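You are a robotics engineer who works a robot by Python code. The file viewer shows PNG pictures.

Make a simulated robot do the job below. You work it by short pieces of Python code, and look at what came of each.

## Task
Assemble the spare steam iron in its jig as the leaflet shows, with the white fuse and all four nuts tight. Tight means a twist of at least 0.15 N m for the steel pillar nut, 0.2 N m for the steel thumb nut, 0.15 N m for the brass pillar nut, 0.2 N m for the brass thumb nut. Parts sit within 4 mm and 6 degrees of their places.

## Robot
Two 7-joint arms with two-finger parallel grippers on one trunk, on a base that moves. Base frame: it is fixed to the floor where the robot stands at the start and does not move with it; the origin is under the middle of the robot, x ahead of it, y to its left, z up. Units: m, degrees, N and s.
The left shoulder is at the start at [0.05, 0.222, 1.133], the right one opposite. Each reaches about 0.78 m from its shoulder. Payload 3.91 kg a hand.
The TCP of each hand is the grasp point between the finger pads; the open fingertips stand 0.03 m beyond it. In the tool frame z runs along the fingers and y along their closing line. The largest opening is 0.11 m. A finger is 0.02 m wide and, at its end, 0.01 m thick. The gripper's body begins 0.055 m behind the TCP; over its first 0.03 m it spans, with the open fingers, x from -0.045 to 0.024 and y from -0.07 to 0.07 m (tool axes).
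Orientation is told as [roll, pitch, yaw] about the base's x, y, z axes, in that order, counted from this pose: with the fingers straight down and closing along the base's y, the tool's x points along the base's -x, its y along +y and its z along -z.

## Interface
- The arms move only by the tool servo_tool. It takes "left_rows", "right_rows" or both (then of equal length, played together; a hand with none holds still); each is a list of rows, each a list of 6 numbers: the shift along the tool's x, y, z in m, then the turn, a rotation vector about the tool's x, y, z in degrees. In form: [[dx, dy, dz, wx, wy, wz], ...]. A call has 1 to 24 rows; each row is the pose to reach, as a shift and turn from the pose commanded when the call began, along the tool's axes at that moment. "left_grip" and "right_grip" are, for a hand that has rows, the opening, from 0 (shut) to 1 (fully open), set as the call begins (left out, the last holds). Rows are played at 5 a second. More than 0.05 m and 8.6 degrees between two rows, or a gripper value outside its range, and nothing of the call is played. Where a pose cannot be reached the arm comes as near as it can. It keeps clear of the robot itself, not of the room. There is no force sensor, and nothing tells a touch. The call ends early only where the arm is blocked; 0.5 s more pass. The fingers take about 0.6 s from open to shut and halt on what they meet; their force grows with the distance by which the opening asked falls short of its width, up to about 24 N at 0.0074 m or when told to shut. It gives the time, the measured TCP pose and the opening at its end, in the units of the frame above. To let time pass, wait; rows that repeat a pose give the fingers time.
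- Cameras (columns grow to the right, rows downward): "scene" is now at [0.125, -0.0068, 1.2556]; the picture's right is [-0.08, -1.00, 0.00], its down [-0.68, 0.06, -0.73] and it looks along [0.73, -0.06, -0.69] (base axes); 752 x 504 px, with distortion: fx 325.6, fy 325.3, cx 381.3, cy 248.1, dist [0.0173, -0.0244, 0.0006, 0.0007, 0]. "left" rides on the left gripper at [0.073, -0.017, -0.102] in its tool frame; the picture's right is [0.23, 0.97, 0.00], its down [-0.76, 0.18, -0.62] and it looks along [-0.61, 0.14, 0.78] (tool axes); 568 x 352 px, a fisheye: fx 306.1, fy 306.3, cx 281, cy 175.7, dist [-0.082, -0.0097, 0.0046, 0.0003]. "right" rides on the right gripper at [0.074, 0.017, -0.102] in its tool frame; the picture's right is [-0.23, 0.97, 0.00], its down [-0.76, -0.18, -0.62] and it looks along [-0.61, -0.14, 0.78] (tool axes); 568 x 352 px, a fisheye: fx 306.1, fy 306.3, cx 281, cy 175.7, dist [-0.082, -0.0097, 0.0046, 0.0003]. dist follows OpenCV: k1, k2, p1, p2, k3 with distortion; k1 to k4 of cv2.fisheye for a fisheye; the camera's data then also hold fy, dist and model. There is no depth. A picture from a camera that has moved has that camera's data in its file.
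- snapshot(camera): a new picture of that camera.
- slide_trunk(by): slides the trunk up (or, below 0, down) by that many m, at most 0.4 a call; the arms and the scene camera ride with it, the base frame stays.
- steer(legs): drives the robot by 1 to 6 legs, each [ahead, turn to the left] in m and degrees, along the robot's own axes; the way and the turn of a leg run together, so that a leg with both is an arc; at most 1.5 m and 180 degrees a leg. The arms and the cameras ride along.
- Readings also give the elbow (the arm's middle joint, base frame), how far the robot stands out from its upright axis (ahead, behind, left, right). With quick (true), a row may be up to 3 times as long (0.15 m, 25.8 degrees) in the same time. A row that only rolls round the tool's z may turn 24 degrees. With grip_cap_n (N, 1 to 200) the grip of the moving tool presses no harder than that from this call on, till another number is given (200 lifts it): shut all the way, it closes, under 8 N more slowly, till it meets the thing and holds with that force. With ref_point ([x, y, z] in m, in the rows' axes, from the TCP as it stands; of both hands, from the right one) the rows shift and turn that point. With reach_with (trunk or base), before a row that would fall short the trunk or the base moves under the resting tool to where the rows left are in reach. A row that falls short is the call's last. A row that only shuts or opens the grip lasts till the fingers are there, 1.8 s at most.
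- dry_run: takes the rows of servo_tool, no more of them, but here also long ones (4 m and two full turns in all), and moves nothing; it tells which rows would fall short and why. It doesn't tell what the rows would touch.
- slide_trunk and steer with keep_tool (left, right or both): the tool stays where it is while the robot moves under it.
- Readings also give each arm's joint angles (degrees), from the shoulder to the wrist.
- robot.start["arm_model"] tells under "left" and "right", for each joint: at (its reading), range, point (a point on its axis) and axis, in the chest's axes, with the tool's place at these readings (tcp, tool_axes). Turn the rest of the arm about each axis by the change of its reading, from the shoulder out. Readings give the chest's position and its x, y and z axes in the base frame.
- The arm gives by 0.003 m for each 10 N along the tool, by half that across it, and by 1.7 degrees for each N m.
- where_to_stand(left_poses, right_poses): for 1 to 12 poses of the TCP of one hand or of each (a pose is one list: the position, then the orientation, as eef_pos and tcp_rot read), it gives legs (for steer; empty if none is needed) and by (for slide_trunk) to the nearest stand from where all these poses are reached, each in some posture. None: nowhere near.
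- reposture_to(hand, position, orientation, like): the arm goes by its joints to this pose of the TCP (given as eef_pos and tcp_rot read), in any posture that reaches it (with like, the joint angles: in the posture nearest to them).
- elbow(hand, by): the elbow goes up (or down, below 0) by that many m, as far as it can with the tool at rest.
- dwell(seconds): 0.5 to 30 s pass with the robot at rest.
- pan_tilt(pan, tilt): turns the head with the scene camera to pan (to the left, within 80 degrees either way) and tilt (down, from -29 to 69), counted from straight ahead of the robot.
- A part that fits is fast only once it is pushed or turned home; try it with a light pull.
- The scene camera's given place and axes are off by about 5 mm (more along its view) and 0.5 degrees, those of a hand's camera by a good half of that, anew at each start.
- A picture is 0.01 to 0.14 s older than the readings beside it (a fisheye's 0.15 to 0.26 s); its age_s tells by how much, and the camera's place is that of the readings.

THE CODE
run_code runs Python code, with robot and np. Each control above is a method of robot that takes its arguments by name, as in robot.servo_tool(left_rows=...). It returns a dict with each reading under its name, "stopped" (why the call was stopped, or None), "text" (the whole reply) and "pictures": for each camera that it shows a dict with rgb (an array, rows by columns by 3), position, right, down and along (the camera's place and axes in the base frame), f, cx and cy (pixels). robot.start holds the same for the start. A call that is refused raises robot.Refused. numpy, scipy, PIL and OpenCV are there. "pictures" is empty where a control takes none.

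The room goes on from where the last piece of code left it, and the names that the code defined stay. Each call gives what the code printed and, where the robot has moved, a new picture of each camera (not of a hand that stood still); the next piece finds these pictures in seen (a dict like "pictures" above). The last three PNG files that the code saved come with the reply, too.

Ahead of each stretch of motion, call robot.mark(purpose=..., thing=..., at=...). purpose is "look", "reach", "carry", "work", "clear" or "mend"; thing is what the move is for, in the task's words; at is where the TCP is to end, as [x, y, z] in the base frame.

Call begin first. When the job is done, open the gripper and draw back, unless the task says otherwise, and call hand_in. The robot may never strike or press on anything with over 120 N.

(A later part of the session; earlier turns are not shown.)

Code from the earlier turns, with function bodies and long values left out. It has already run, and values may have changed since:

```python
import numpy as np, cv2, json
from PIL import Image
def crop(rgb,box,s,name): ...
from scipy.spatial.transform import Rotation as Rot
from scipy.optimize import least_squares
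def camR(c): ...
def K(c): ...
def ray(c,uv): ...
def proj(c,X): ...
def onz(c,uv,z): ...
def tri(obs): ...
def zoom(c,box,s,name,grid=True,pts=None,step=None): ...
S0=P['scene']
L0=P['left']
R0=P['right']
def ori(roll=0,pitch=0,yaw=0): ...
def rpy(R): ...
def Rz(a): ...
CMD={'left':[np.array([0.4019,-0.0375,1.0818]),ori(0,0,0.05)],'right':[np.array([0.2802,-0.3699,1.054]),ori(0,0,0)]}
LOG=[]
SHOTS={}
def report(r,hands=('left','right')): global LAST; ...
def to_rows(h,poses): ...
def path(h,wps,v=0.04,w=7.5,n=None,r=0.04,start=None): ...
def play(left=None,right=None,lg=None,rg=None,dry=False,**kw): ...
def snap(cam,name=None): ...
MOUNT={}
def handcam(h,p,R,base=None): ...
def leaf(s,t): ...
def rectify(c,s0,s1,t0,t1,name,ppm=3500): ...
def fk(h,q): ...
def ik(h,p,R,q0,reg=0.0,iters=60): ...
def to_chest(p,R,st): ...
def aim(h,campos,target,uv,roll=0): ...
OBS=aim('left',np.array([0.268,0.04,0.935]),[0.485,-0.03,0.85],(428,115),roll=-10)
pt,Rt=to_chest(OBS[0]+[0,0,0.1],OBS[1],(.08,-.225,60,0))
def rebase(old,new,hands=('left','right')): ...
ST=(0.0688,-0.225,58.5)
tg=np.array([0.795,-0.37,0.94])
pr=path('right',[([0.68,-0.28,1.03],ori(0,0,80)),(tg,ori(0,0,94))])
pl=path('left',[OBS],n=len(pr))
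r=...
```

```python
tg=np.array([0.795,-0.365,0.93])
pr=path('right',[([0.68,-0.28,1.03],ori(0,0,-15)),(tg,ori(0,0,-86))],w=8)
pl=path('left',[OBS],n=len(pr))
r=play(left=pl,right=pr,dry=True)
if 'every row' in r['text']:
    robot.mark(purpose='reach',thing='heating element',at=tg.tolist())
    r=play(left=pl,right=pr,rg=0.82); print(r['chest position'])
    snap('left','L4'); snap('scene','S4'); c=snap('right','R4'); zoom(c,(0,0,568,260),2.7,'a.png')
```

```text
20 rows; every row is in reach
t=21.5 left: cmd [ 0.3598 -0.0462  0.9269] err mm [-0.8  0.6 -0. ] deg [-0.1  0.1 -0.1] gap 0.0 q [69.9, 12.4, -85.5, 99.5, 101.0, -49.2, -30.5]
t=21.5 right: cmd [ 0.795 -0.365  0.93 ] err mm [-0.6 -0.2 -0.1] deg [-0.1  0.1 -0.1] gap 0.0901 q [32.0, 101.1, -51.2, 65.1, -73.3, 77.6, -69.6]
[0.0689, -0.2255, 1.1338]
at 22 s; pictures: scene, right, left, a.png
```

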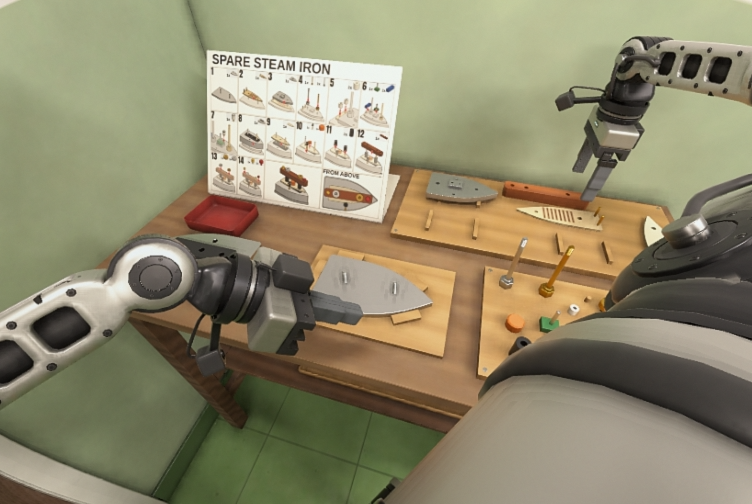

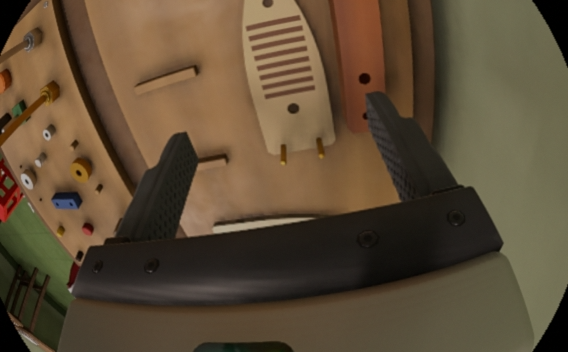

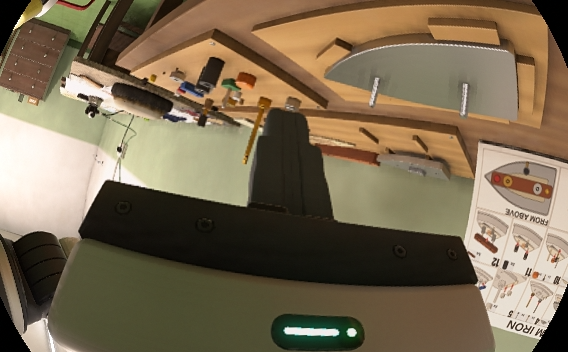

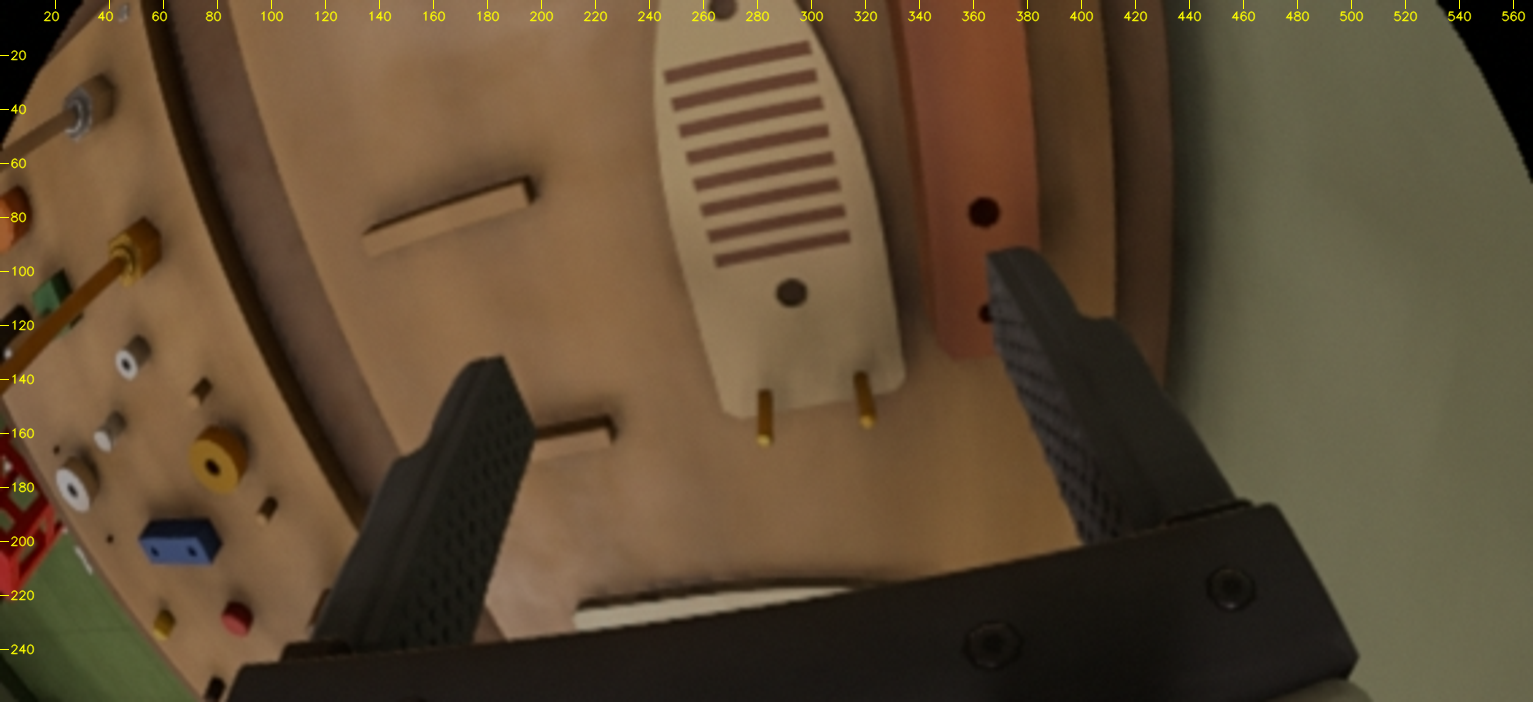

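```python
SHOTS['S0']=dict(S0,cam='scene'); SHOTS['L0']=dict(L0,cam='left',tcp=(np.array([0.4019,-0.0375,1.0818]),ori(0,0,0.05))); SHOTS['R0']=dict(R0,cam='right',tcp=(np.array([0.2802,-0.3699,1.054]),ori(0,0,0)))
for n,c in SHOTS.items():
    if c['cam']=='scene': print(n,c['position'],c['along']); continue
    p,R=c['tcp'];h=c['cam']
    lg=[l for l in LOG if l[0]==h and np.allclose(l[2],p,atol=1e-5)]
    s=f"{n} cmd: {np.round(R.T@(c['position']-p)*1000,1)} {np.round(Rot.from_matrix(R.T@camR(c)@MOUNT[h][1].T).as_rotvec(degrees=True),2)}"
    if lg:
        p,R=lg[0][4],lg[0][5]; s+=f" | read: {np.round(R.T@(c['position']-p)*1000,1)} {np.round(Rot.from_matrix(R.T@camR(c)@MOUNT[h][1].T).as_rotvec(degrees=True),2)}"
    print(s)
r=robot.snapshot(camera='right'); print(r.keys()); print(r['text'])
a=snap('right')['rgb'].astype(float);b=snap('right')['rgb'].astype(float);print('noise',(a-b).std())
```

```text
leaf1 cmd: [  72.7  -16.9 -101. ] [-0.03  0.2   0.05] | read: [  73.   -17.5 -101.6] [ 0.06 -0.1  -0.12]
S1 [ 0.125  -0.0069  1.2565] [ 0.7259 -0.0585 -0.6853]
Sdown [ 0.0972 -0.0046  1.2243] [ 0.3626 -0.0292 -0.9315]
L2 cmd: [  74.1  -17.8 -100.6] [ 0.23  0.04 -0.19] | read: [  73.4  -16.9 -100.4] [-0.04 -0.01 -0.19]
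S2 [ 0.1042 -0.0538  1.2533] [ 0.5409 -0.4536 -0.7083]
L3 cmd: [  73.9  -17.7 -101.5] [ 0.1   0.   -0.17] | read: [  73.9  -17.5 -101.1] [ 0.01  0.07 -0.13]
S3 [ 0.1687 -0.164   1.2533] [ 0.6695  0.2242 -0.7082]
R3 cmd: [  74.4   18.2 -103.2] [ 0.    0.03 -0.16] | read: [  74.2   18.3 -103.8] [ 0.    0.03 -0.26]
L4 cmd: [  74.4  -16.1 -102.2] [ 0.25 -0.05 -0.13] | read: [  73.8  -16.2 -101.4] [ 0.06 -0.09 -0.06]
S4 [ 0.1687 -0.164   1.2543] [ 0.6695  0.2239 -0.7083]
R4 cmd: [  72.5   17.6 -102.5] [ 0.07 -0.01  0.08] | read: [  72.6   17.9 -102.8] [-0.03  0.09 -0.02]
S0 [ 0.125  -0.0068  1.2556] [ 0.7259 -0.0585 -0.6853]
L0 cmd: [  73.6  -15.8 -100.3] [-0.   -0.   -0.05]
R0 cmd: [  73.6   16.9 -102.6] [-0.1 -0.   0. ]
dict_keys(['stopped', 'text', 'taken', 'pictures'])
taken
noise 2.6973369213068867
at 22 s; pictures: none, as the robot has not moved
```

```python
def snap(cam,name=None,n=4):
    cs=[robot.snapshot(camera=cam)['pictures'][cam] for i in range(n)]
    c=dict(cs[-1]); c['cam']=cam; c['f32']=np.mean([x['rgb'].astype(np.float32) for x in cs],0); c['rgb']=np.clip(c['f32']+.5,0,255).astype(np.uint8)
    if cam in CMD: c['tcp']=(CMD[cam][0].copy(),CMD[cam][1].copy())
    if name: SHOTS[name]=c
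    return c
snap('left','L4');snap('right','R4');snap('scene','S4')
zoom(SHOTS['S4'],(380,155,680,385),5,'a.png')
zoom(SHOTS['L4'],(240,0,568,190),4.8,'b.png')
zoom(SHOTS['R3'],(0,0,480,240),3.3,'c.png')
```

```text
at 22 s; pictures: a.png, b.png, c.png
```

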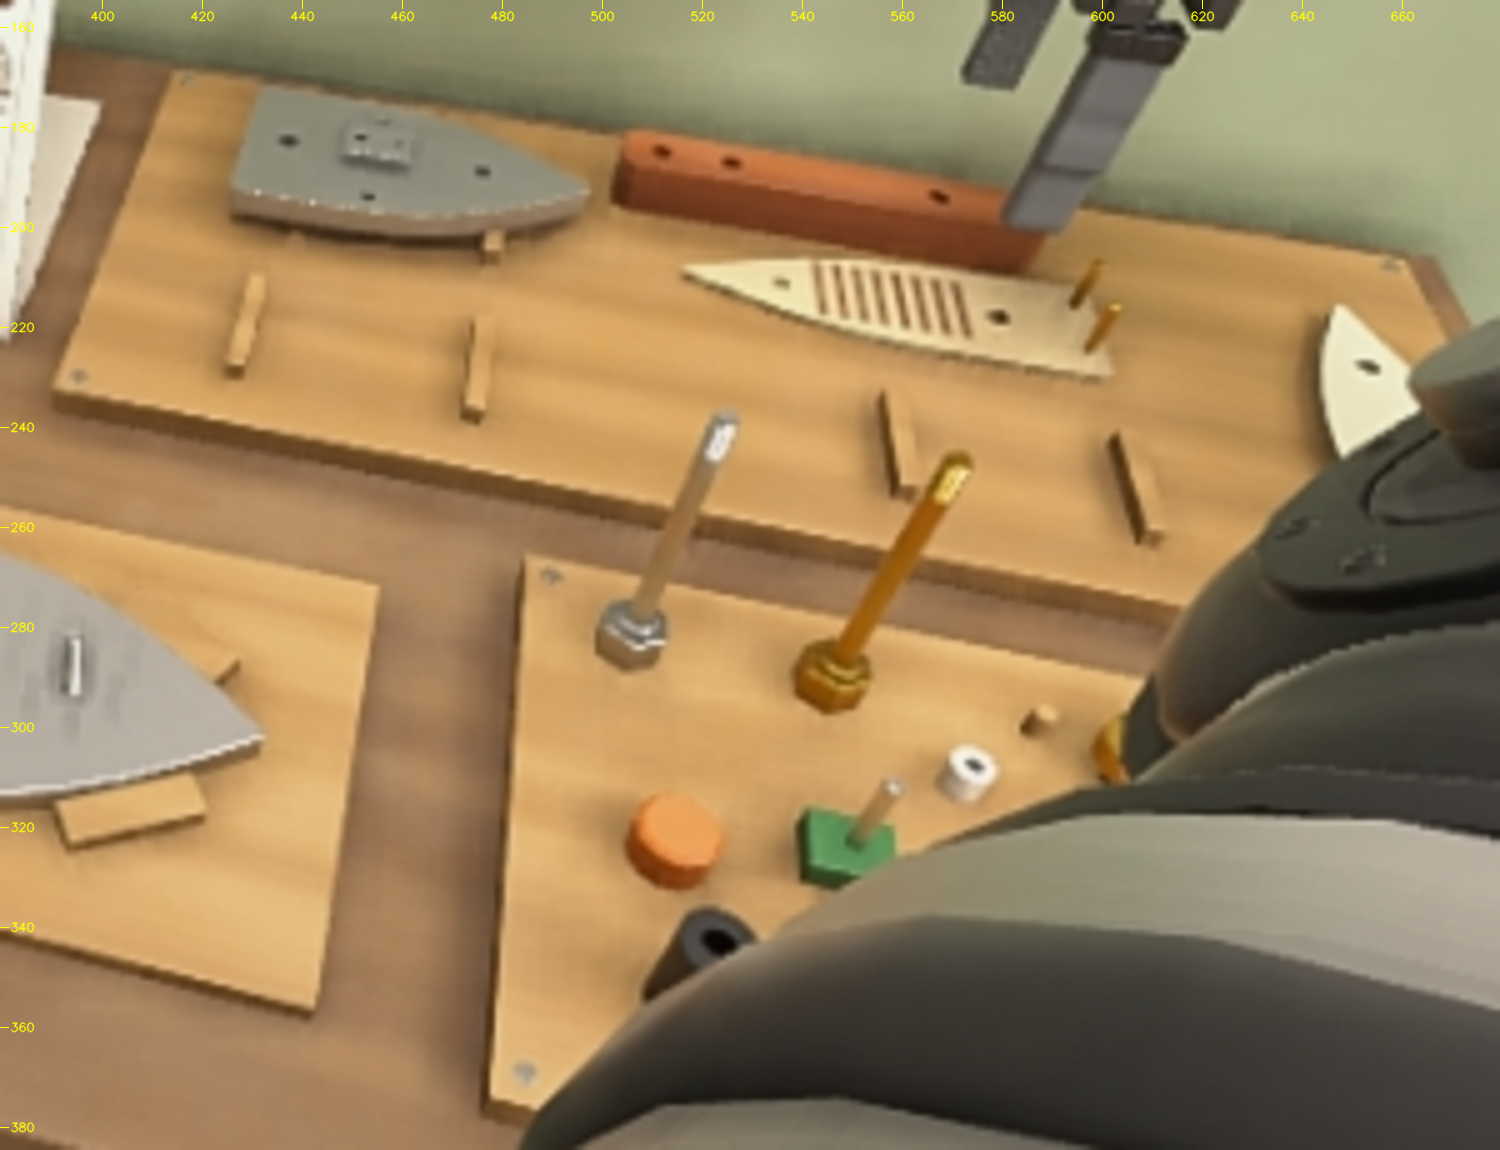

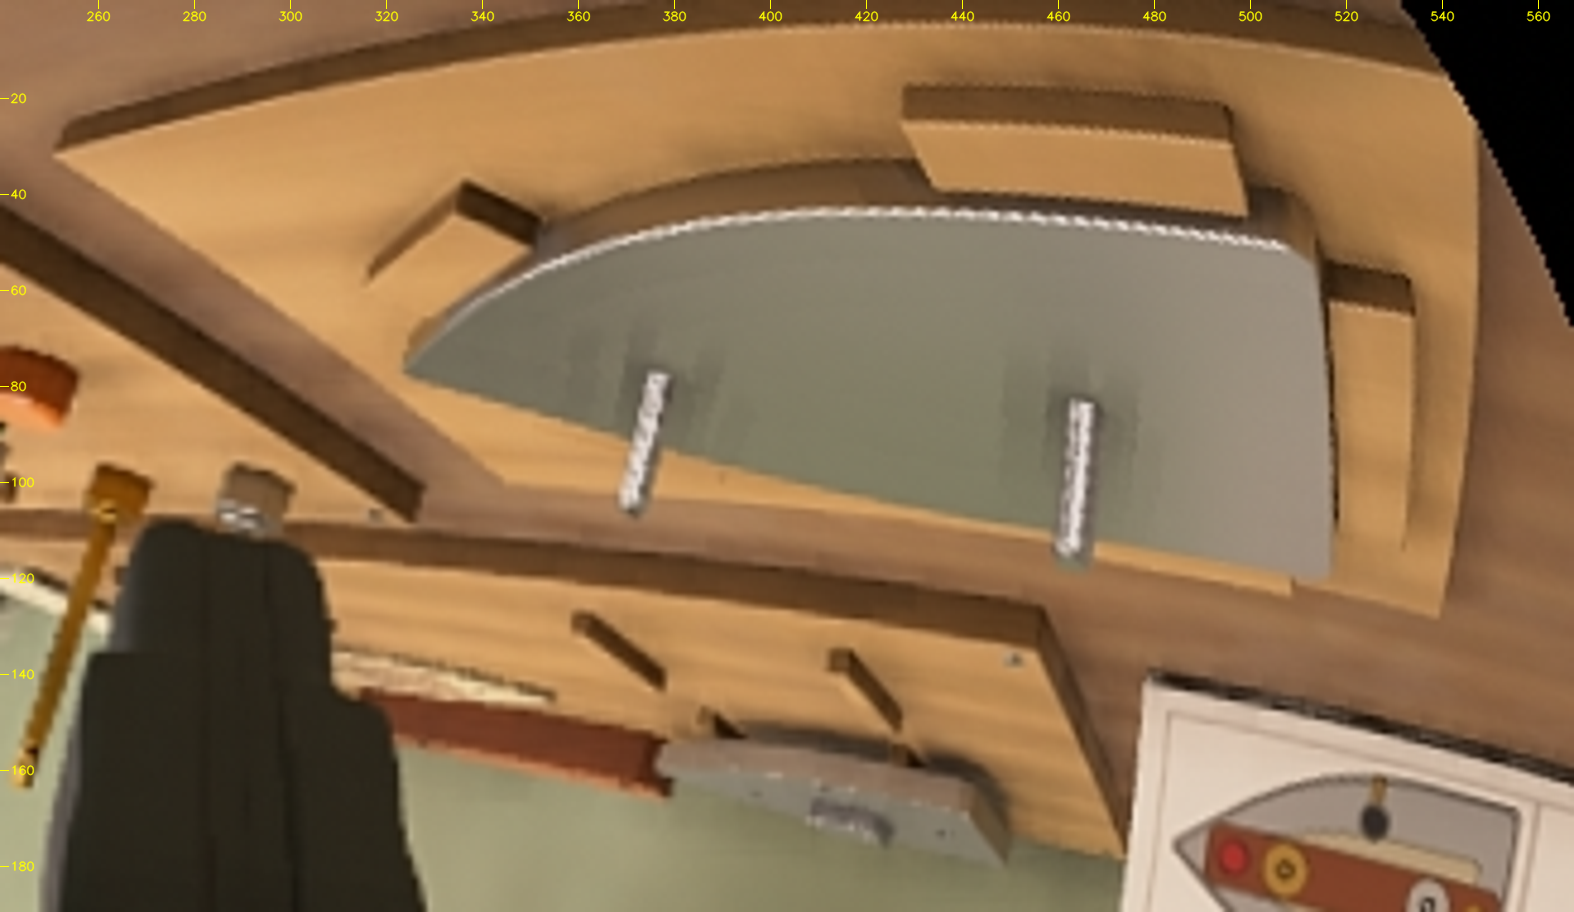

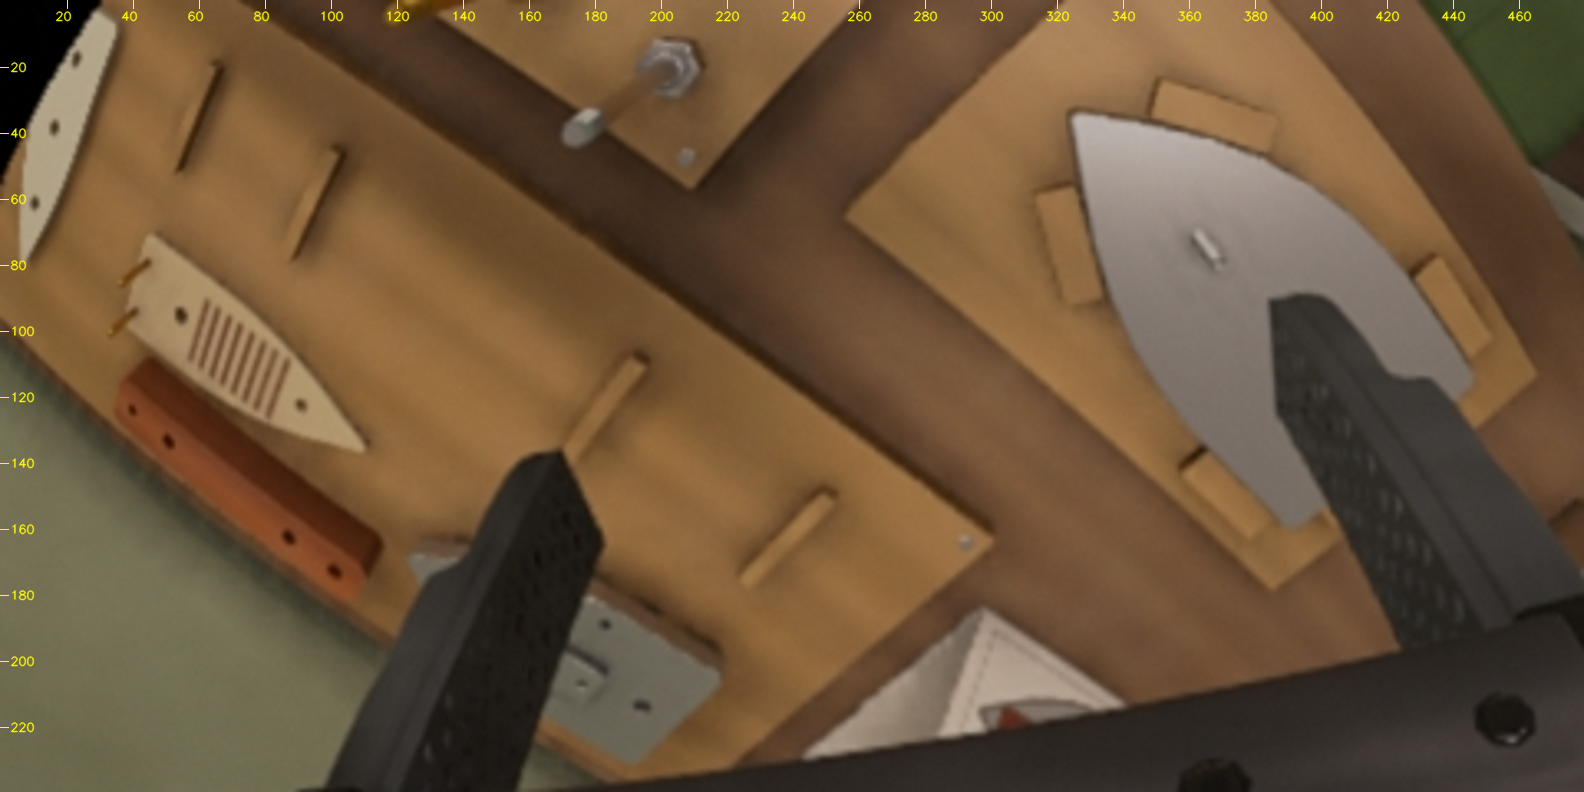

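```python
def zp(x0,y0,s): return lambda X,Y:(x0+X/s-.5,y0+Y/s-.5)
OB={}
def add(shot,f=None,**kw):
    for k,v in kw.items(): OB[(shot,k)]=np.array(f(*v) if f else v,float)
add('S1',zp(290,235,7),jNR=(1282,630),jNL=(149,759),jFL=(162,206),jFR=(1087,124),nsFL=(1272,50))
add('S1',zp(455,185,5),nsNL=(281,688),nsFR=(873,218),spA=(392,522),spB=(494,470),thS=(727,513),thB=(566,282),bead1=(462,334),bead2=(957,350),bl1=(735,357),bl2=(772,414),fsNR=(790,140))
add('S1',zp(370,150,6.5),elR=(929,218),elF=(715,236),cvR=(140,202),cvF=(367,187),cvS=(264,244),h0=(538,123),h1=(614,118),h2=(826,106),h3=(898,103),tpF=(1266,182),tpM=(1333,247),tpR=(1396,309))
add('S1',zp(350,145,5),fsNL=(127,433),fsFL=(73,149))
add('S1',zp(105,235,8),shR=(905,551),shM=(688,572),shF=(429,599),shS=(752,468))
add('L0',zp(0,0,4),jNR=(693,82),jNL=(1471,200),jFL=(1346,611),nsNL=(531,72),fsNL=(985,723),spA=(381,195),spB=(291,244),thS=(179,213),thB=(193,463),bead1=(267,418),bead2=(35,359),bl1=(128,367),bl2=(127,306),tpR=(115,679),tpM=(135,734),tpF=(157,791))
add('L0',zp(385,60,8),shR=(491,524),shM=(639,569),shF=(789,622),shS=(552,683))
add('R0',zp(160,70,4),jNR=(1085,139),jNL=(1524,72),spA=(857,330),spB=(730,402),thS=(461,396),bead1=(646,558),bead2=(175,594),bl1=(391,565),bl2=(375,508))
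add('leaf1',zp(0,0,9),elR=(232,403),elF=(414,314),cvR=(1219,249),cvF=(835,324),cvS=(951,157),h0=(645,504),h1=(560,523),h2=(349,577),h3=(288,594),tpF=(20,528))
add('S4',zp(380,155,5),jFR=(379,585),jNR=(315,1011),nsFL=(551,576),nsNL=(524,1072),fsNL=(79,376),fsFL=(186,77),fsFR=(1391,265),elR=(999,316),elF=(782,283),cvR=(288,140),cvF=(483,172),cvS=(368,196),h0=(662,151),h1=(731,162),h2=(939,196),tpF=(1368,367),bead1=(974,765),spA=(717,941))
add('L4',zp(240,0,4.8),jNR=(53,152),jFR=(505,485),jFL=(1440,617),nsFL=(374,515),fsNL=(1013,659))
add('R3',zp(0,0,3.3),jFR=(844,216),jFL=(1272,591),jNL=(1537,373),nsFL=(686,157),fsNL=(965,542),elR=(181,315),elF=(301,405),h3=(132,410),h2=(168,441),h1=(289,537),h0=(334,571),cvR=(642,706),cvS=(605,624),tpR=(76,59),tpM=(54,128),tpF=(34,203))
add('R4',zp(0,0,2.7),elR=(791,292),h2=(984,212),thB=(212,466),thS=(73,490),bead1=(126,364),bl1=(191,552),bl2=(154,551),nsFL=(124,12))
add('Sdown',zp(0,0,2),jNR=(954,308),jNL=(625,343),jFL=(614,176),jFR=(911,149),nsNL=(1034,300),nsFL=(973,124),nsFR=(1341,97),fsNL=(752,96),shR=(419,258),shM=(363,263),shF=(297,270),shS=(374,237),spA=(1096,229),spB=(1147,205),thS=(1240,228),thB=(1195,121),bead1=(1144,147),bead2=(1359,159),bl1=(1259,160),bl2=(1272,185))
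from scipy.ndimage import map_coordinates, gaussian_filter
def blob(c,uv,mode='dark',rad=3.0):
    im=c.get('f32',c['rgb']).astype(np.float32)
    g=im.mean(2) if mode=='dark' else (im[...,0]-im[...,2])/(im.sum(2)+1)
    uv=np.array(uv,float)
    o=np.arange(-rad*1.5,rad*1.5+.01,.25);xx,yy=np.meshgrid(o,o);rr=np.hypot(xx,yy)
    for it in range(4):
        v=map_coordinates(g,[uv[1]+yy,uv[0]+xx],order=1,mode='nearest')
        bg=np.median(v[(rr>rad*.85)&(rr<rad*1.2)]); d=bg-v; pk=d[rr<rad*.6].max()
        w=np.clip(d-.45*pk,0,.3*pk)*(rr<rad)
        if w.sum()<=0: return uv
        uv=uv+np.array([(w*xx).sum(),(w*yy).sum()])/w.sum()
    return uv
for (s,k),uv in list(OB.items()):
    if k[0]=='j' or k.startswith('bead'): continue
    rad=3.0 if s!='R4' else (8 if k in('elR','h2') else 4)
    if k[:2] in('sh','sp','th') and s!='R4': rad=4.2
    n=blob(SHOTS[s],uv,'screw' if k[1]=='s' and k[0] in 'nf' else 'dark',rad)
    if np.linalg.norm(n-uv)<0.8: OB[(s,k)]=n
def shot_prior(c):
    if c['cam']=='scene': return c['position'],camR(c)
    p,R=c['tcp'];h=c['cam']
    lg=[l for l in LOG if l[0]==h and np.allclose(l[2],p,atol=1e-6) and np.allclose(l[3],R,atol=1e-6)]
    if lg: p=.6*p+.4*lg[-1][4]; R=Rot.from_rotvec(.6*Rot.from_matrix(lg[-1][5]@R.T).as_rotvec()).as_matrix()@R
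    return p,R
NOM={'left':[np.array([0.073,-0.017,-0.102]),MOUNT['left'][1]],'right':[np.array([0.074,0.017,-0.102]),MOUNT['right'][1]],'scene':[np.zeros(3),np.eye(3)]}
CAL={k:np.zeros(6) for k in NOM}; DP={}; LM={}
def mount(h,cal=None):
    d=CAL[h] if cal is None else cal
    return NOM[h][0]+d[:3]*1e-3,Rot.from_rotvec(np.radians(d[3:])).as_matrix()@NOM[h][1]
def mkcam(c,p,R,cal=None):
    t,Rm=mount(c['cam'],cal); Rc=R@Rm; o=dict(c); o.update(position=p+R@t,right=Rc[:,0],down=Rc[:,1],along=Rc[:,2]); return o
def shot_pose(n,dp=None):
    c=SHOTS[n]
    if 'prior' not in c: c['prior']=shot_prior(c)
    p,R=c['prior']; d=DP.get(n,np.zeros(6)) if dp is None else dp
    return p+d[:3]*1e-3,Rot.from_rotvec(np.radians(d[3:])).as_matrix()@R
def cam(n,cal=None,dp=None): return mkcam(SHOTS[n],*shot_pose(n,dp),cal)
EXTRA=[]
def BA(verbose=True):
    from collections import Counter
    cnt=Counter(k for s,k in OB); names=sorted(k for k in cnt if cnt[k]>1)
    shots=sorted({s for s,k in OB if k in names})
    for k in names:
        if k not in LM: LM[k]=tri([(cam(s),uv) for (s,kk),uv in OB.items() if kk==k])[0]
    cs=['left','right','scene']
    by={s:[k for k in names if (s,k) in OB] for s in shots}; idx={k:i for i,k in enumerate(names)}
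    UV={s:np.array([OB[(s,k)] for k in by[s]]) for s in shots}
    x0=np.r_[np.concatenate([CAL[c] for c in cs]),np.concatenate([DP.get(s,np.zeros(6)) for s in shots]),np.concatenate([LM[k]*1e3 for k in names])]
    o=18+6*len(shots)
    def f(x):
        X=x[o:].reshape(-1,3)*1e-3; res=[]
        for i,s in enumerate(shots):
            h=SHOTS[s]['cam'];j=cs.index(h); dp=x[18+6*i:24+6*i]
            e=(np.atleast_2d(proj(cam(s,x[6*j:6*j+6],dp),X[[idx[k] for k in by[s]]]))-UV[s]).ravel()/0.3
            res.append(np.sign(e)*np.sqrt(2*2.25*(np.sqrt(1+e*e/2.25)-1)))
            res.append(dp/([.7]*3+[.1]*3 if h=='scene' else [.45]*3+[.1]*3))
        res.append(x[:12]/np.tile([3]*3+[.3]*3,2)); res.append(x[12:18]/[5,5,8,.5,.5,.5])
        for g in EXTRA: res.append(g({c:x[6*j:6*j+6] for j,c in enumerate(cs)},{k:X[i] for k,i in idx.items()}))
        return np.concatenate(res)
    sol=least_squares(f,x0,max_nfev=15); x=sol.x
    sd=np.sqrt(np.diag(np.linalg.inv(sol.jac.T@sol.jac)))
    for j,c in enumerate(cs): CAL[c]=x[6*j:6*j+6]; print(c,np.round(CAL[c],2),'+-',np.round(sd[6*j:6*j+6],2))
    for i,s in enumerate(shots): DP[s]=x[18+6*i:24+6*i]
    for k,i in idx.items(): LM[k]=x[o+3*i:o+3*i+3]*1e-3
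    for s in shots:
        e=np.atleast_2d(proj(cam(s),[LM[k] for k in by[s]]))-UV[s]; n=np.linalg.norm(e,axis=1)
        if verbose: print(s,np.round(DP[s],2),'rms %.2f'%np.sqrt((n**2).mean()),[(by[s][i],np.round(e[i],1).tolist()) for i in np.where(n>.8)[0]])
    return {k:sd[o+3*i:o+3*i+3] for k,i in idx.items()}
sd=BA()
for k in sorted(LM): print(k,LM[k],np.round(sd[k],1))
```

```text
left [ 4.   -1.37 -6.28 -0.08 -0.39 -0.2 ] +- [0.95 0.91 0.96 0.11 0.14 0.09]
right [-2.19  1.91 -1.88 -0.14 -0.01 -0.28] +- [0.73 0.79 1.1  0.13 0.13 0.09]
scene [-3.01  3.02 -5.47  0.16  0.55 -0.38] +- [1.18 1.18 1.09 0.11 0.11 0.1 ]
L0 [ 0.09  0.09  0.16 -0.02 -0.02 -0.03] rms 0.26 []
L4 [-0.34 -0.06 -0.05 -0.01 -0.01 -0.02] rms 0.21 []
R0 [ 0.35  0.36 -0.15  0.08 -0.06 -0.06] rms 0.22 []
R3 [-0.03 -0.47  0.23 -0.01  0.03 -0.23] rms 0.17 []
R4 [-0.09 -0.12 -0.04  0.03  0.09  0.31] rms 0.25 []
S1 [-0.49 -0.05 -0.06 -0.01 -0.    0.03] rms 0.27 []
S4 [ 0.01  0.16  0.04 -0.07  0.   -0.01] rms 0.22 []
Sdown [ 0.32 -0.02 -0.15  0.03 -0.03 -0.04] rms 0.39 [('bl1', [0.9, -0.3]), ('nsNL', [0.3, 0.8])]
leaf1 [ 0.07  0.16 -0.08 -0.   -0.01  0.08] rms 0.11 []
bead1 [ 0.546  -0.3642  0.826 ] [0.6 0.5 1.2]
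bead2 [ 0.5239 -0.5513  0.8266] [1.2 1.2 1.7]
bl1 [ 0.5244 -0.4593  0.8282] [0.6 0.6 1.3]
bl2 [ 0.4943 -0.4569  0.8288] [0.6 0.6 1.3]
cvF [ 0.8117 -0.1767  0.8356] [1.2 0.8 1.5]
cvR [ 0.8067 -0.0898  0.8356] [1.  0.6 1.3]
cvS [ 0.7763 -0.1314  0.8352] [0.9 0.6 1.3]
elF [ 0.7948 -0.3096  0.8196] [1.1 0.7 1.5]
elR [ 0.8018 -0.3968  0.8193] [0.6 0.7 1.5]
fsFL [ 0.8761 -0.0257  0.8157] [5.2 1.  3.4]
fsNL [ 0.6439 -0.0389  0.8133] [0.8 0.6 1.1]
h0 [ 0.8497 -0.2517  0.839 ] [1.1 0.7 1.5]
h1 [ 0.8509 -0.2818  0.8389] [1.2 0.7 1.5]
h2 [ 0.8547 -0.3697  0.8387] [0.7 0.7 1.6]
h3 [ 0.8546 -0.3986  0.8396] [1.5 1.2 1.8]
jFL [0.5623 0.0864 0.8077] [0.9 0.7 1.2]
jFR [ 0.5757 -0.1734  0.8088] [0.6 0.5 1.1]
jNL [0.393  0.0771 0.8068] [0.8 0.8 1.3]
jNR [ 0.4065 -0.1812  0.8071] [0.6 0.6 1. ]
nsFL [ 0.5957 -0.2317  0.814 ] [0.5 0.5 1.1]
nsFR [ 0.6287 -0.6011  0.8038] [12.  13.8 10.1]
nsNL [ 0.403  -0.2412  0.8139] [0.8 0.7 1.5]
shF [0.443  0.3047 0.8476] [1.4 1.5 1.7]
shM [0.4452 0.2577 0.848 ] [1.3 1.3 1.6]
shR [0.448  0.2185 0.8472] [1.3 1.2 1.6]
shS [0.4784 0.2597 0.8386] [1.4 1.4 1.7]
spA [ 0.4394 -0.282   0.8492] [0.6 0.5 1.1]
spB [ 0.4589 -0.3263  0.8492] [0.7 0.6 1.2]
thB [ 0.5713 -0.418   0.8283] [0.6 0.5 1.2]
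thS [ 0.4514 -0.4139  0.8285] [0.6 0.6 1.3]
tpF [ 0.8156 -0.5386  0.821 ] [1.5 1.4 2. ]
tpM [ 0.7688 -0.5415  0.821 ] [2.6 2.7 2.8]
tpR [ 0.7293 -0.5451  0.8199] [2.1 2.4 2.6]
at 22 s; pictures: none, as the robot has not moved
```

```python
def toolcam(h,c,cal=None): return mkcam(c,np.zeros(3),np.eye(3),cal)
def fingerpts(g): return np.array([[sx*.01,sy*g/2,z] for sy in(1,-1) for sx in(1,-1) for z in(.03,.02,.01,0)])
def side(names,out):
    ims=[np.array(Image.open(n)) for n in names];H=max(i.shape[0] for i in ims)
    Image.fromarray(np.hstack([np.pad(i,((0,H-i.shape[0]),(0,6),(0,0))) for i in ims])).save(out)
def bright(c,g=0.6):
    return (255*(np.clip(c.get('f32',c['rgb']),0,255)/255)**g).astype(np.uint8)
for n,g,out,b1,b2 in[('R0',.1098,'a.png',(130,120,210,220),(370,75,450,175)),('R4',.0901,'b.png',(140,120,220,220),(350,75,430,175)),('L0',.1101,'c.png',(130,75,210,175),(355,120,435,220))]:
    c=SHOTS[n]; uv=proj(toolcam(c['cam'],c),fingerpts(g))
    zoom(bright(c),b1,9,'t1.jpg',pts=uv);zoom(bright(c),b2,9,'t2.jpg',pts=uv);side(['t1.jpg','t2.jpg'],out)
    print(n,np.round(uv[::4],1).tolist())
```

```text
R0 [[380.7, 87.8], [383.3, 122.4], [171.3, 131.4], [185.1, 160.9]]
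R4 [[361.8, 90.5], [365.5, 125.4], [187.2, 127.1], [200.5, 157.4]]
L0 [[383.1, 133.7], [369.8, 162.0], [180.6, 91.5], [178.2, 124.6]]
at 22 s; pictures: a.png, b.png, c.png
```

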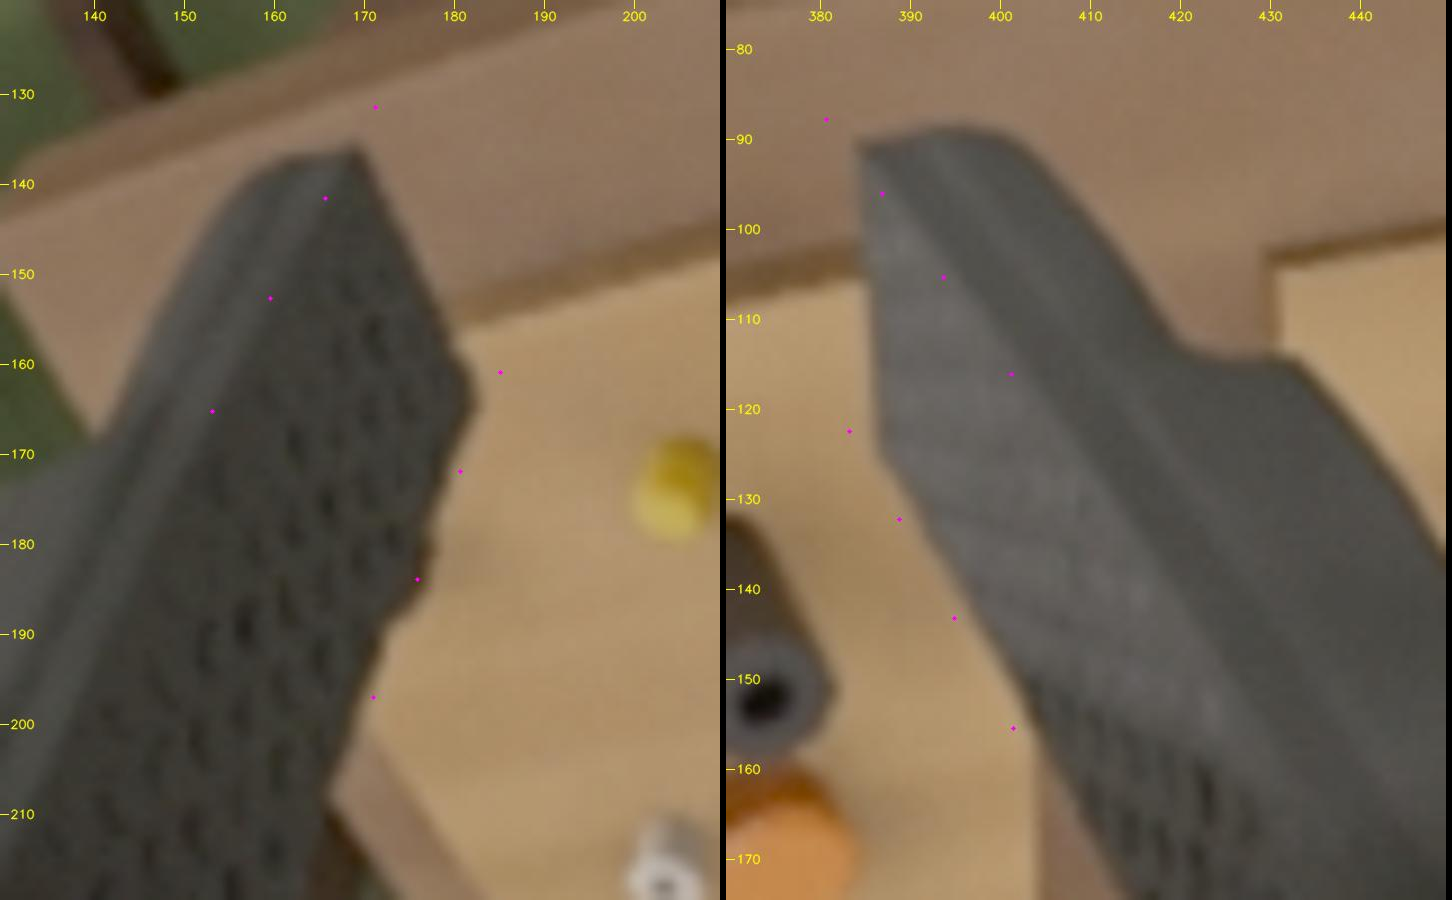

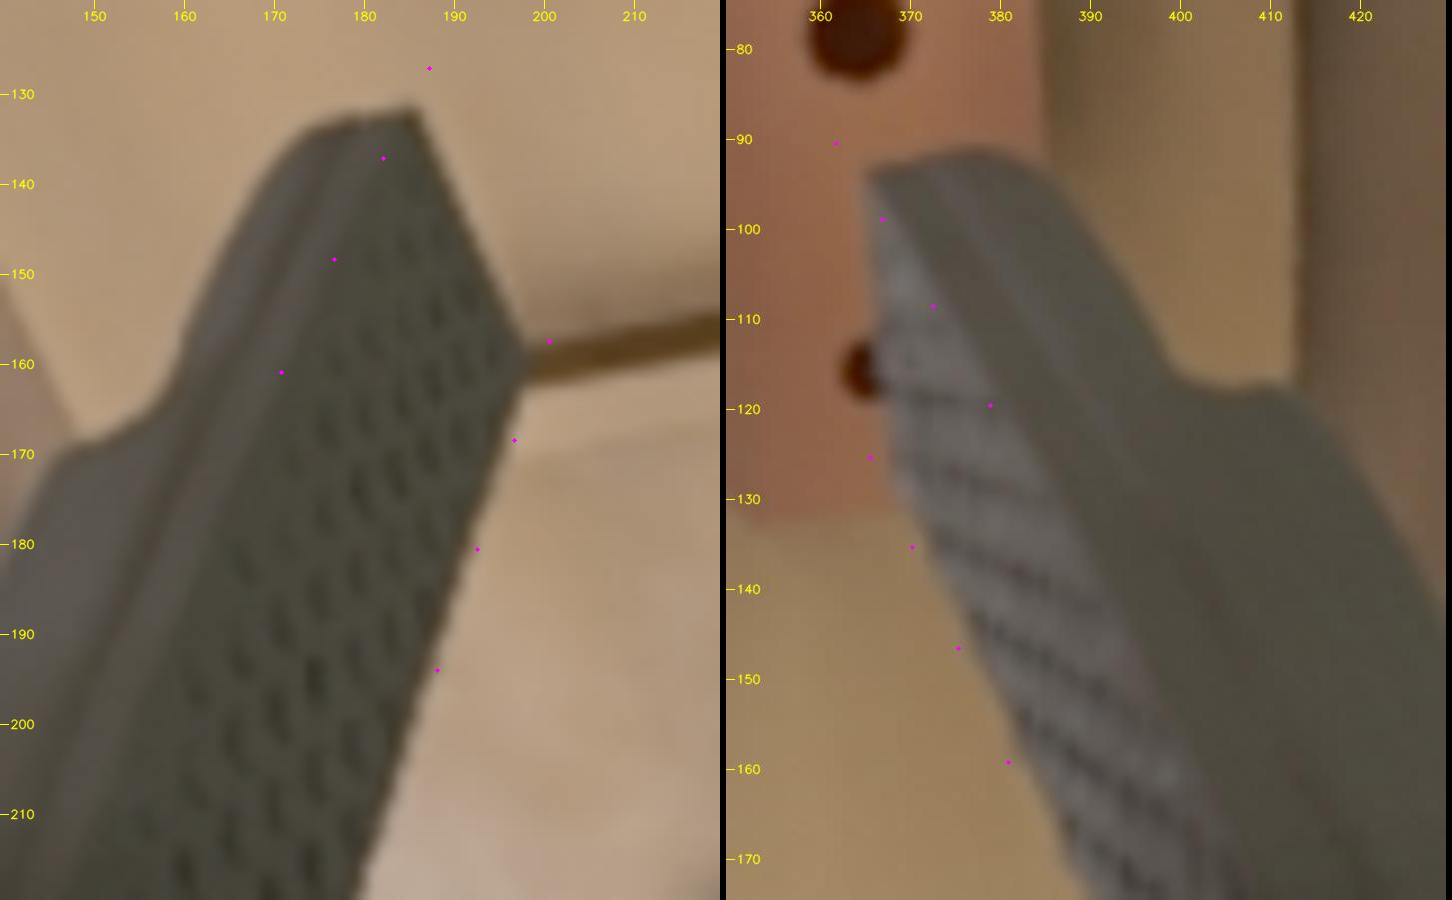

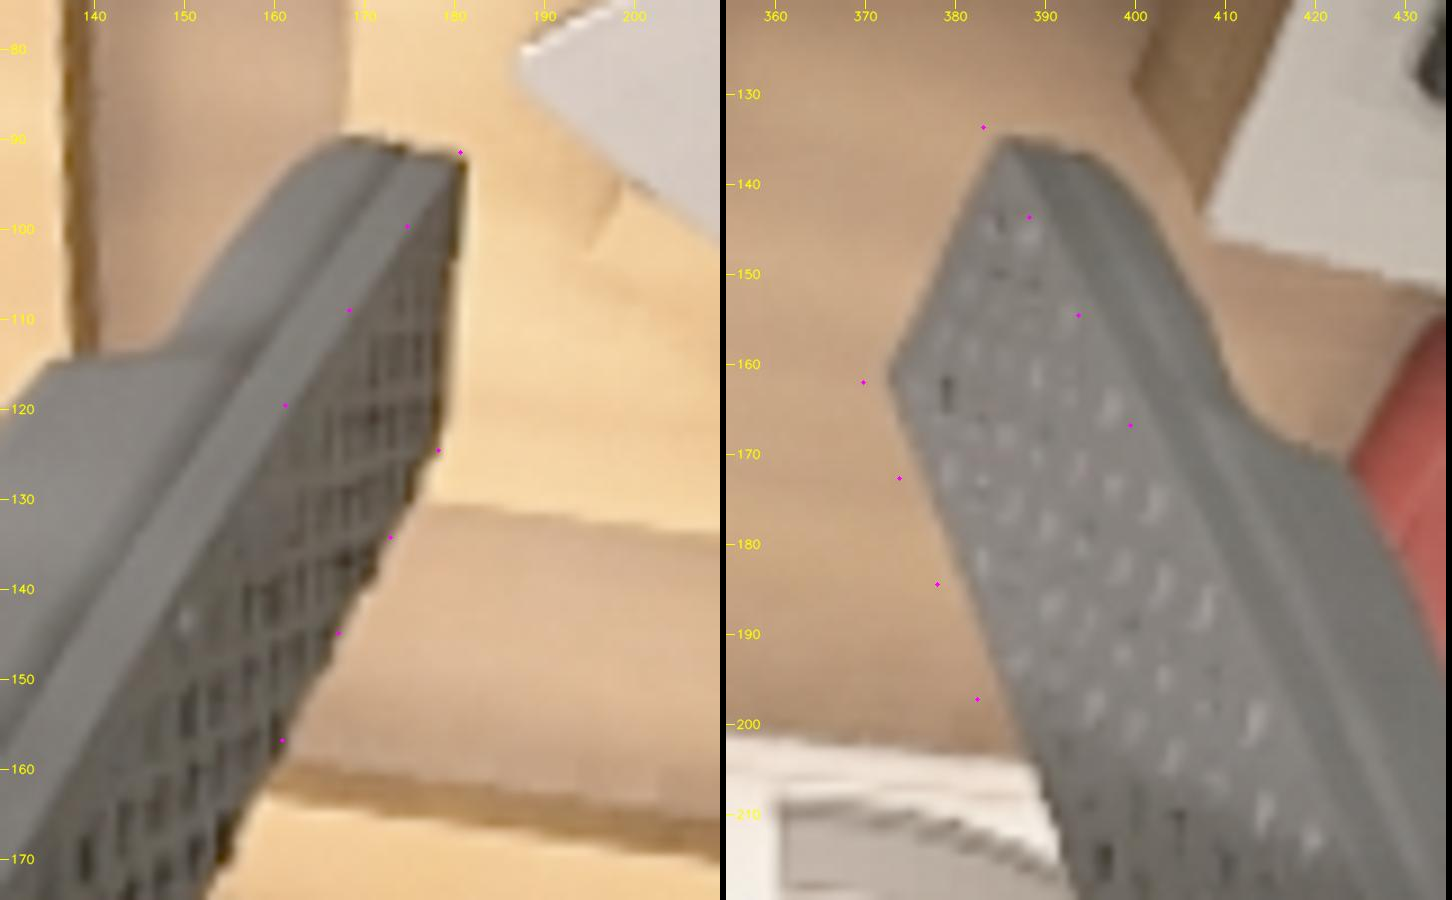

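```python
FO=[('R0',.1098,[(384.3,90.3),(386.3,124.5),(169.2,135.5),(182.8,163.8)]),('R4',.0901,[(365.0,93.2),(367.8,127),(185.7,131),(198.6,160)]),('L0',.1101,[(385.6,134.3),(372.4,161.5),(181.6,92),(178.8,124.5)])]
FZ=0.0297;FW=0.0094
def fing_res(cal,X=None):
    out=[]
    for n,g,uv in FO:
        c=SHOTS[n];h=c['cam']
        p=np.array([[sx*FW,sy*g/2,FZ] for sy in(1,-1) for sx in(1,-1)])
        out.append((proj(toolcam(h,c,cal[h]),p)-uv).ravel()/0.7)
    return np.concatenate(out)
EXTRA[:]=[fing_res]
sd=BA(); print(np.round(fing_res(CAL)*.7,1).reshape(-1,8))
for k in ['elF','elR','h1','h2','fsNL','nsFL','nsNL','jFR','cvR','cvF']: print(k,LM[k],np.round(sd[k],1))
def ortho(c,ctr,z,size,ppm,name=None,g=0.7,pts=None,tick=0.01):
    """top view on the plane z: picture up = +x, left = +y"""
    H=int(size[0]*ppm);W=int(size[1]*ppm)
    xs=ctr[0]+size[0]/2-(np.arange(H)+.5)/ppm; ys=ctr[1]+size[1]/2-(np.arange(W)+.5)/ppm
    X=np.stack([np.repeat(xs[:,None],W,1),np.repeat(ys[None],H,0),np.full((H,W),z)],-1)
    st=4;Xs=X[::st,::st]
    uv=proj(c,X.reshape(-1,3)).reshape(H,W,2).astype(np.float32) if c['model']=='fisheye' or H*W<3e5 else np.concatenate([proj(c,x) for x in np.array_split(X.reshape(-1,3),20)]).reshape(H,W,2).astype(np.float32)
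    a=cv2.remap(bright(c,g),uv[...,0],uv[...,1],cv2.INTER_CUBIC)
    fx=lambda x:int((ctr[0]+size[0]/2-x)*ppm);fy=lambda y:int((ctr[1]+size[1]/2-y)*ppm)
    for x in np.arange(np.ceil(xs[-1]/tick),xs[0]/tick)*tick: cv2.line(a,(0,fx(x)),(8,fx(x)),(255,255,0),1);cv2.putText(a,'%.0f'%(x*1e3),(10,fx(x)+4),0,.4,(255,255,0),1,cv2.LINE_AA)
    for y in np.arange(np.ceil(ys[-1]/tick),ys[0]/tick)*tick: cv2.line(a,(fy(y),0),(fy(y),8),(255,255,0),1);cv2.putText(a,'%.0f'%(y*1e3),(fy(y)-14,20),0,.4,(255,255,0),1,cv2.LINE_AA)
    if pts is not None:
        for p in np.atleast_2d(pts): cv2.circle(a,(fy(p[1]),fx(p[0])),2,(255,0,255),-1)
    if name: Image.fromarray(a).save(name)
    return a
ortho(cam('R4'),(.81,-.37),LM['elR'][2],(.14,.18),8000,'a.png');
ortho(cam('R4'),(.81,-.37),LM['h2'][2],(.14,.18),8000,'b.png');
```

```text
left [ 2.56 -2.39 -5.29 -0.19 -0.16 -0.18] +- [0.42 0.37 0.41 0.09 0.12 0.08]
right [-2.45  1.6   1.66 -0.15 -0.09 -0.23] +- [0.33 0.34 0.35 0.1  0.11 0.08]
scene [-1.37  2.84 -3.92  0.09  0.43 -0.29] +- [0.94 0.99 0.85 0.11 0.1  0.09]
L0 [ 0.31 -0.01  0.05 -0.   -0.1  -0.04] rms 0.25 []
L4 [-0.22  0.18 -0.7   0.    0.07  0.05] rms 0.28 []
R0 [ 0.41  0.45  0.07  0.15 -0.08 -0.06] rms 0.21 []
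R3 [-0.18 -0.76  0.64 -0.01  0.02 -0.26] rms 0.26 []
R4 [-0.13  0.02  0.28  0.05  0.18  0.34] rms 0.29 []
S1 [-0.41 -0.11 -0.13 -0.01  0.02  0.01] rms 0.28 []
S4 [-0.21  0.03 -0.07 -0.06  0.01 -0.04] rms 0.20 []
Sdown [ 0.56  0.04 -0.06  0.04 -0.06  0.01] rms 0.40 [('bl1', [0.9, -0.3])]
leaf1 [-0.16  0.14 -0.23  0.02  0.05  0.01] rms 0.13 []
[[-0.7  0.6 -0.5 -0.5  0.7 -0.2  0.5 -0.4]
 [-0.6  0.5 -0.1  0.   0.4 -0.1  0.4 -0.1]
 [-0.3  0.6  0.2  0.3 -0.4  0.5  0.  -0.5]]
elF [ 0.7943 -0.3097  0.8175] [1.  0.7 1.1]
elR [ 0.8013 -0.3968  0.817 ] [0.5 0.6 1. ]
h1 [ 0.8505 -0.282   0.8367] [1.2 0.7 1.1]
h2 [ 0.854  -0.3697  0.8364] [0.6 0.6 1.2]
fsNL [ 0.644  -0.0394  0.8119] [0.7 0.5 0.7]
nsFL [ 0.596  -0.232   0.8119] [0.5 0.4 0.6]
nsNL [ 0.4034 -0.2415  0.8124] [0.7 0.6 1.2]
jFR [ 0.5757 -0.1737  0.8073] [0.6 0.4 0.7]
cvR [ 0.8066 -0.0904  0.8338] [0.8 0.5 0.9]
cvF [ 0.8115 -0.1771  0.8336] [1.1 0.7 1.1]
at 22 s; pictures: a.png, b.png
```

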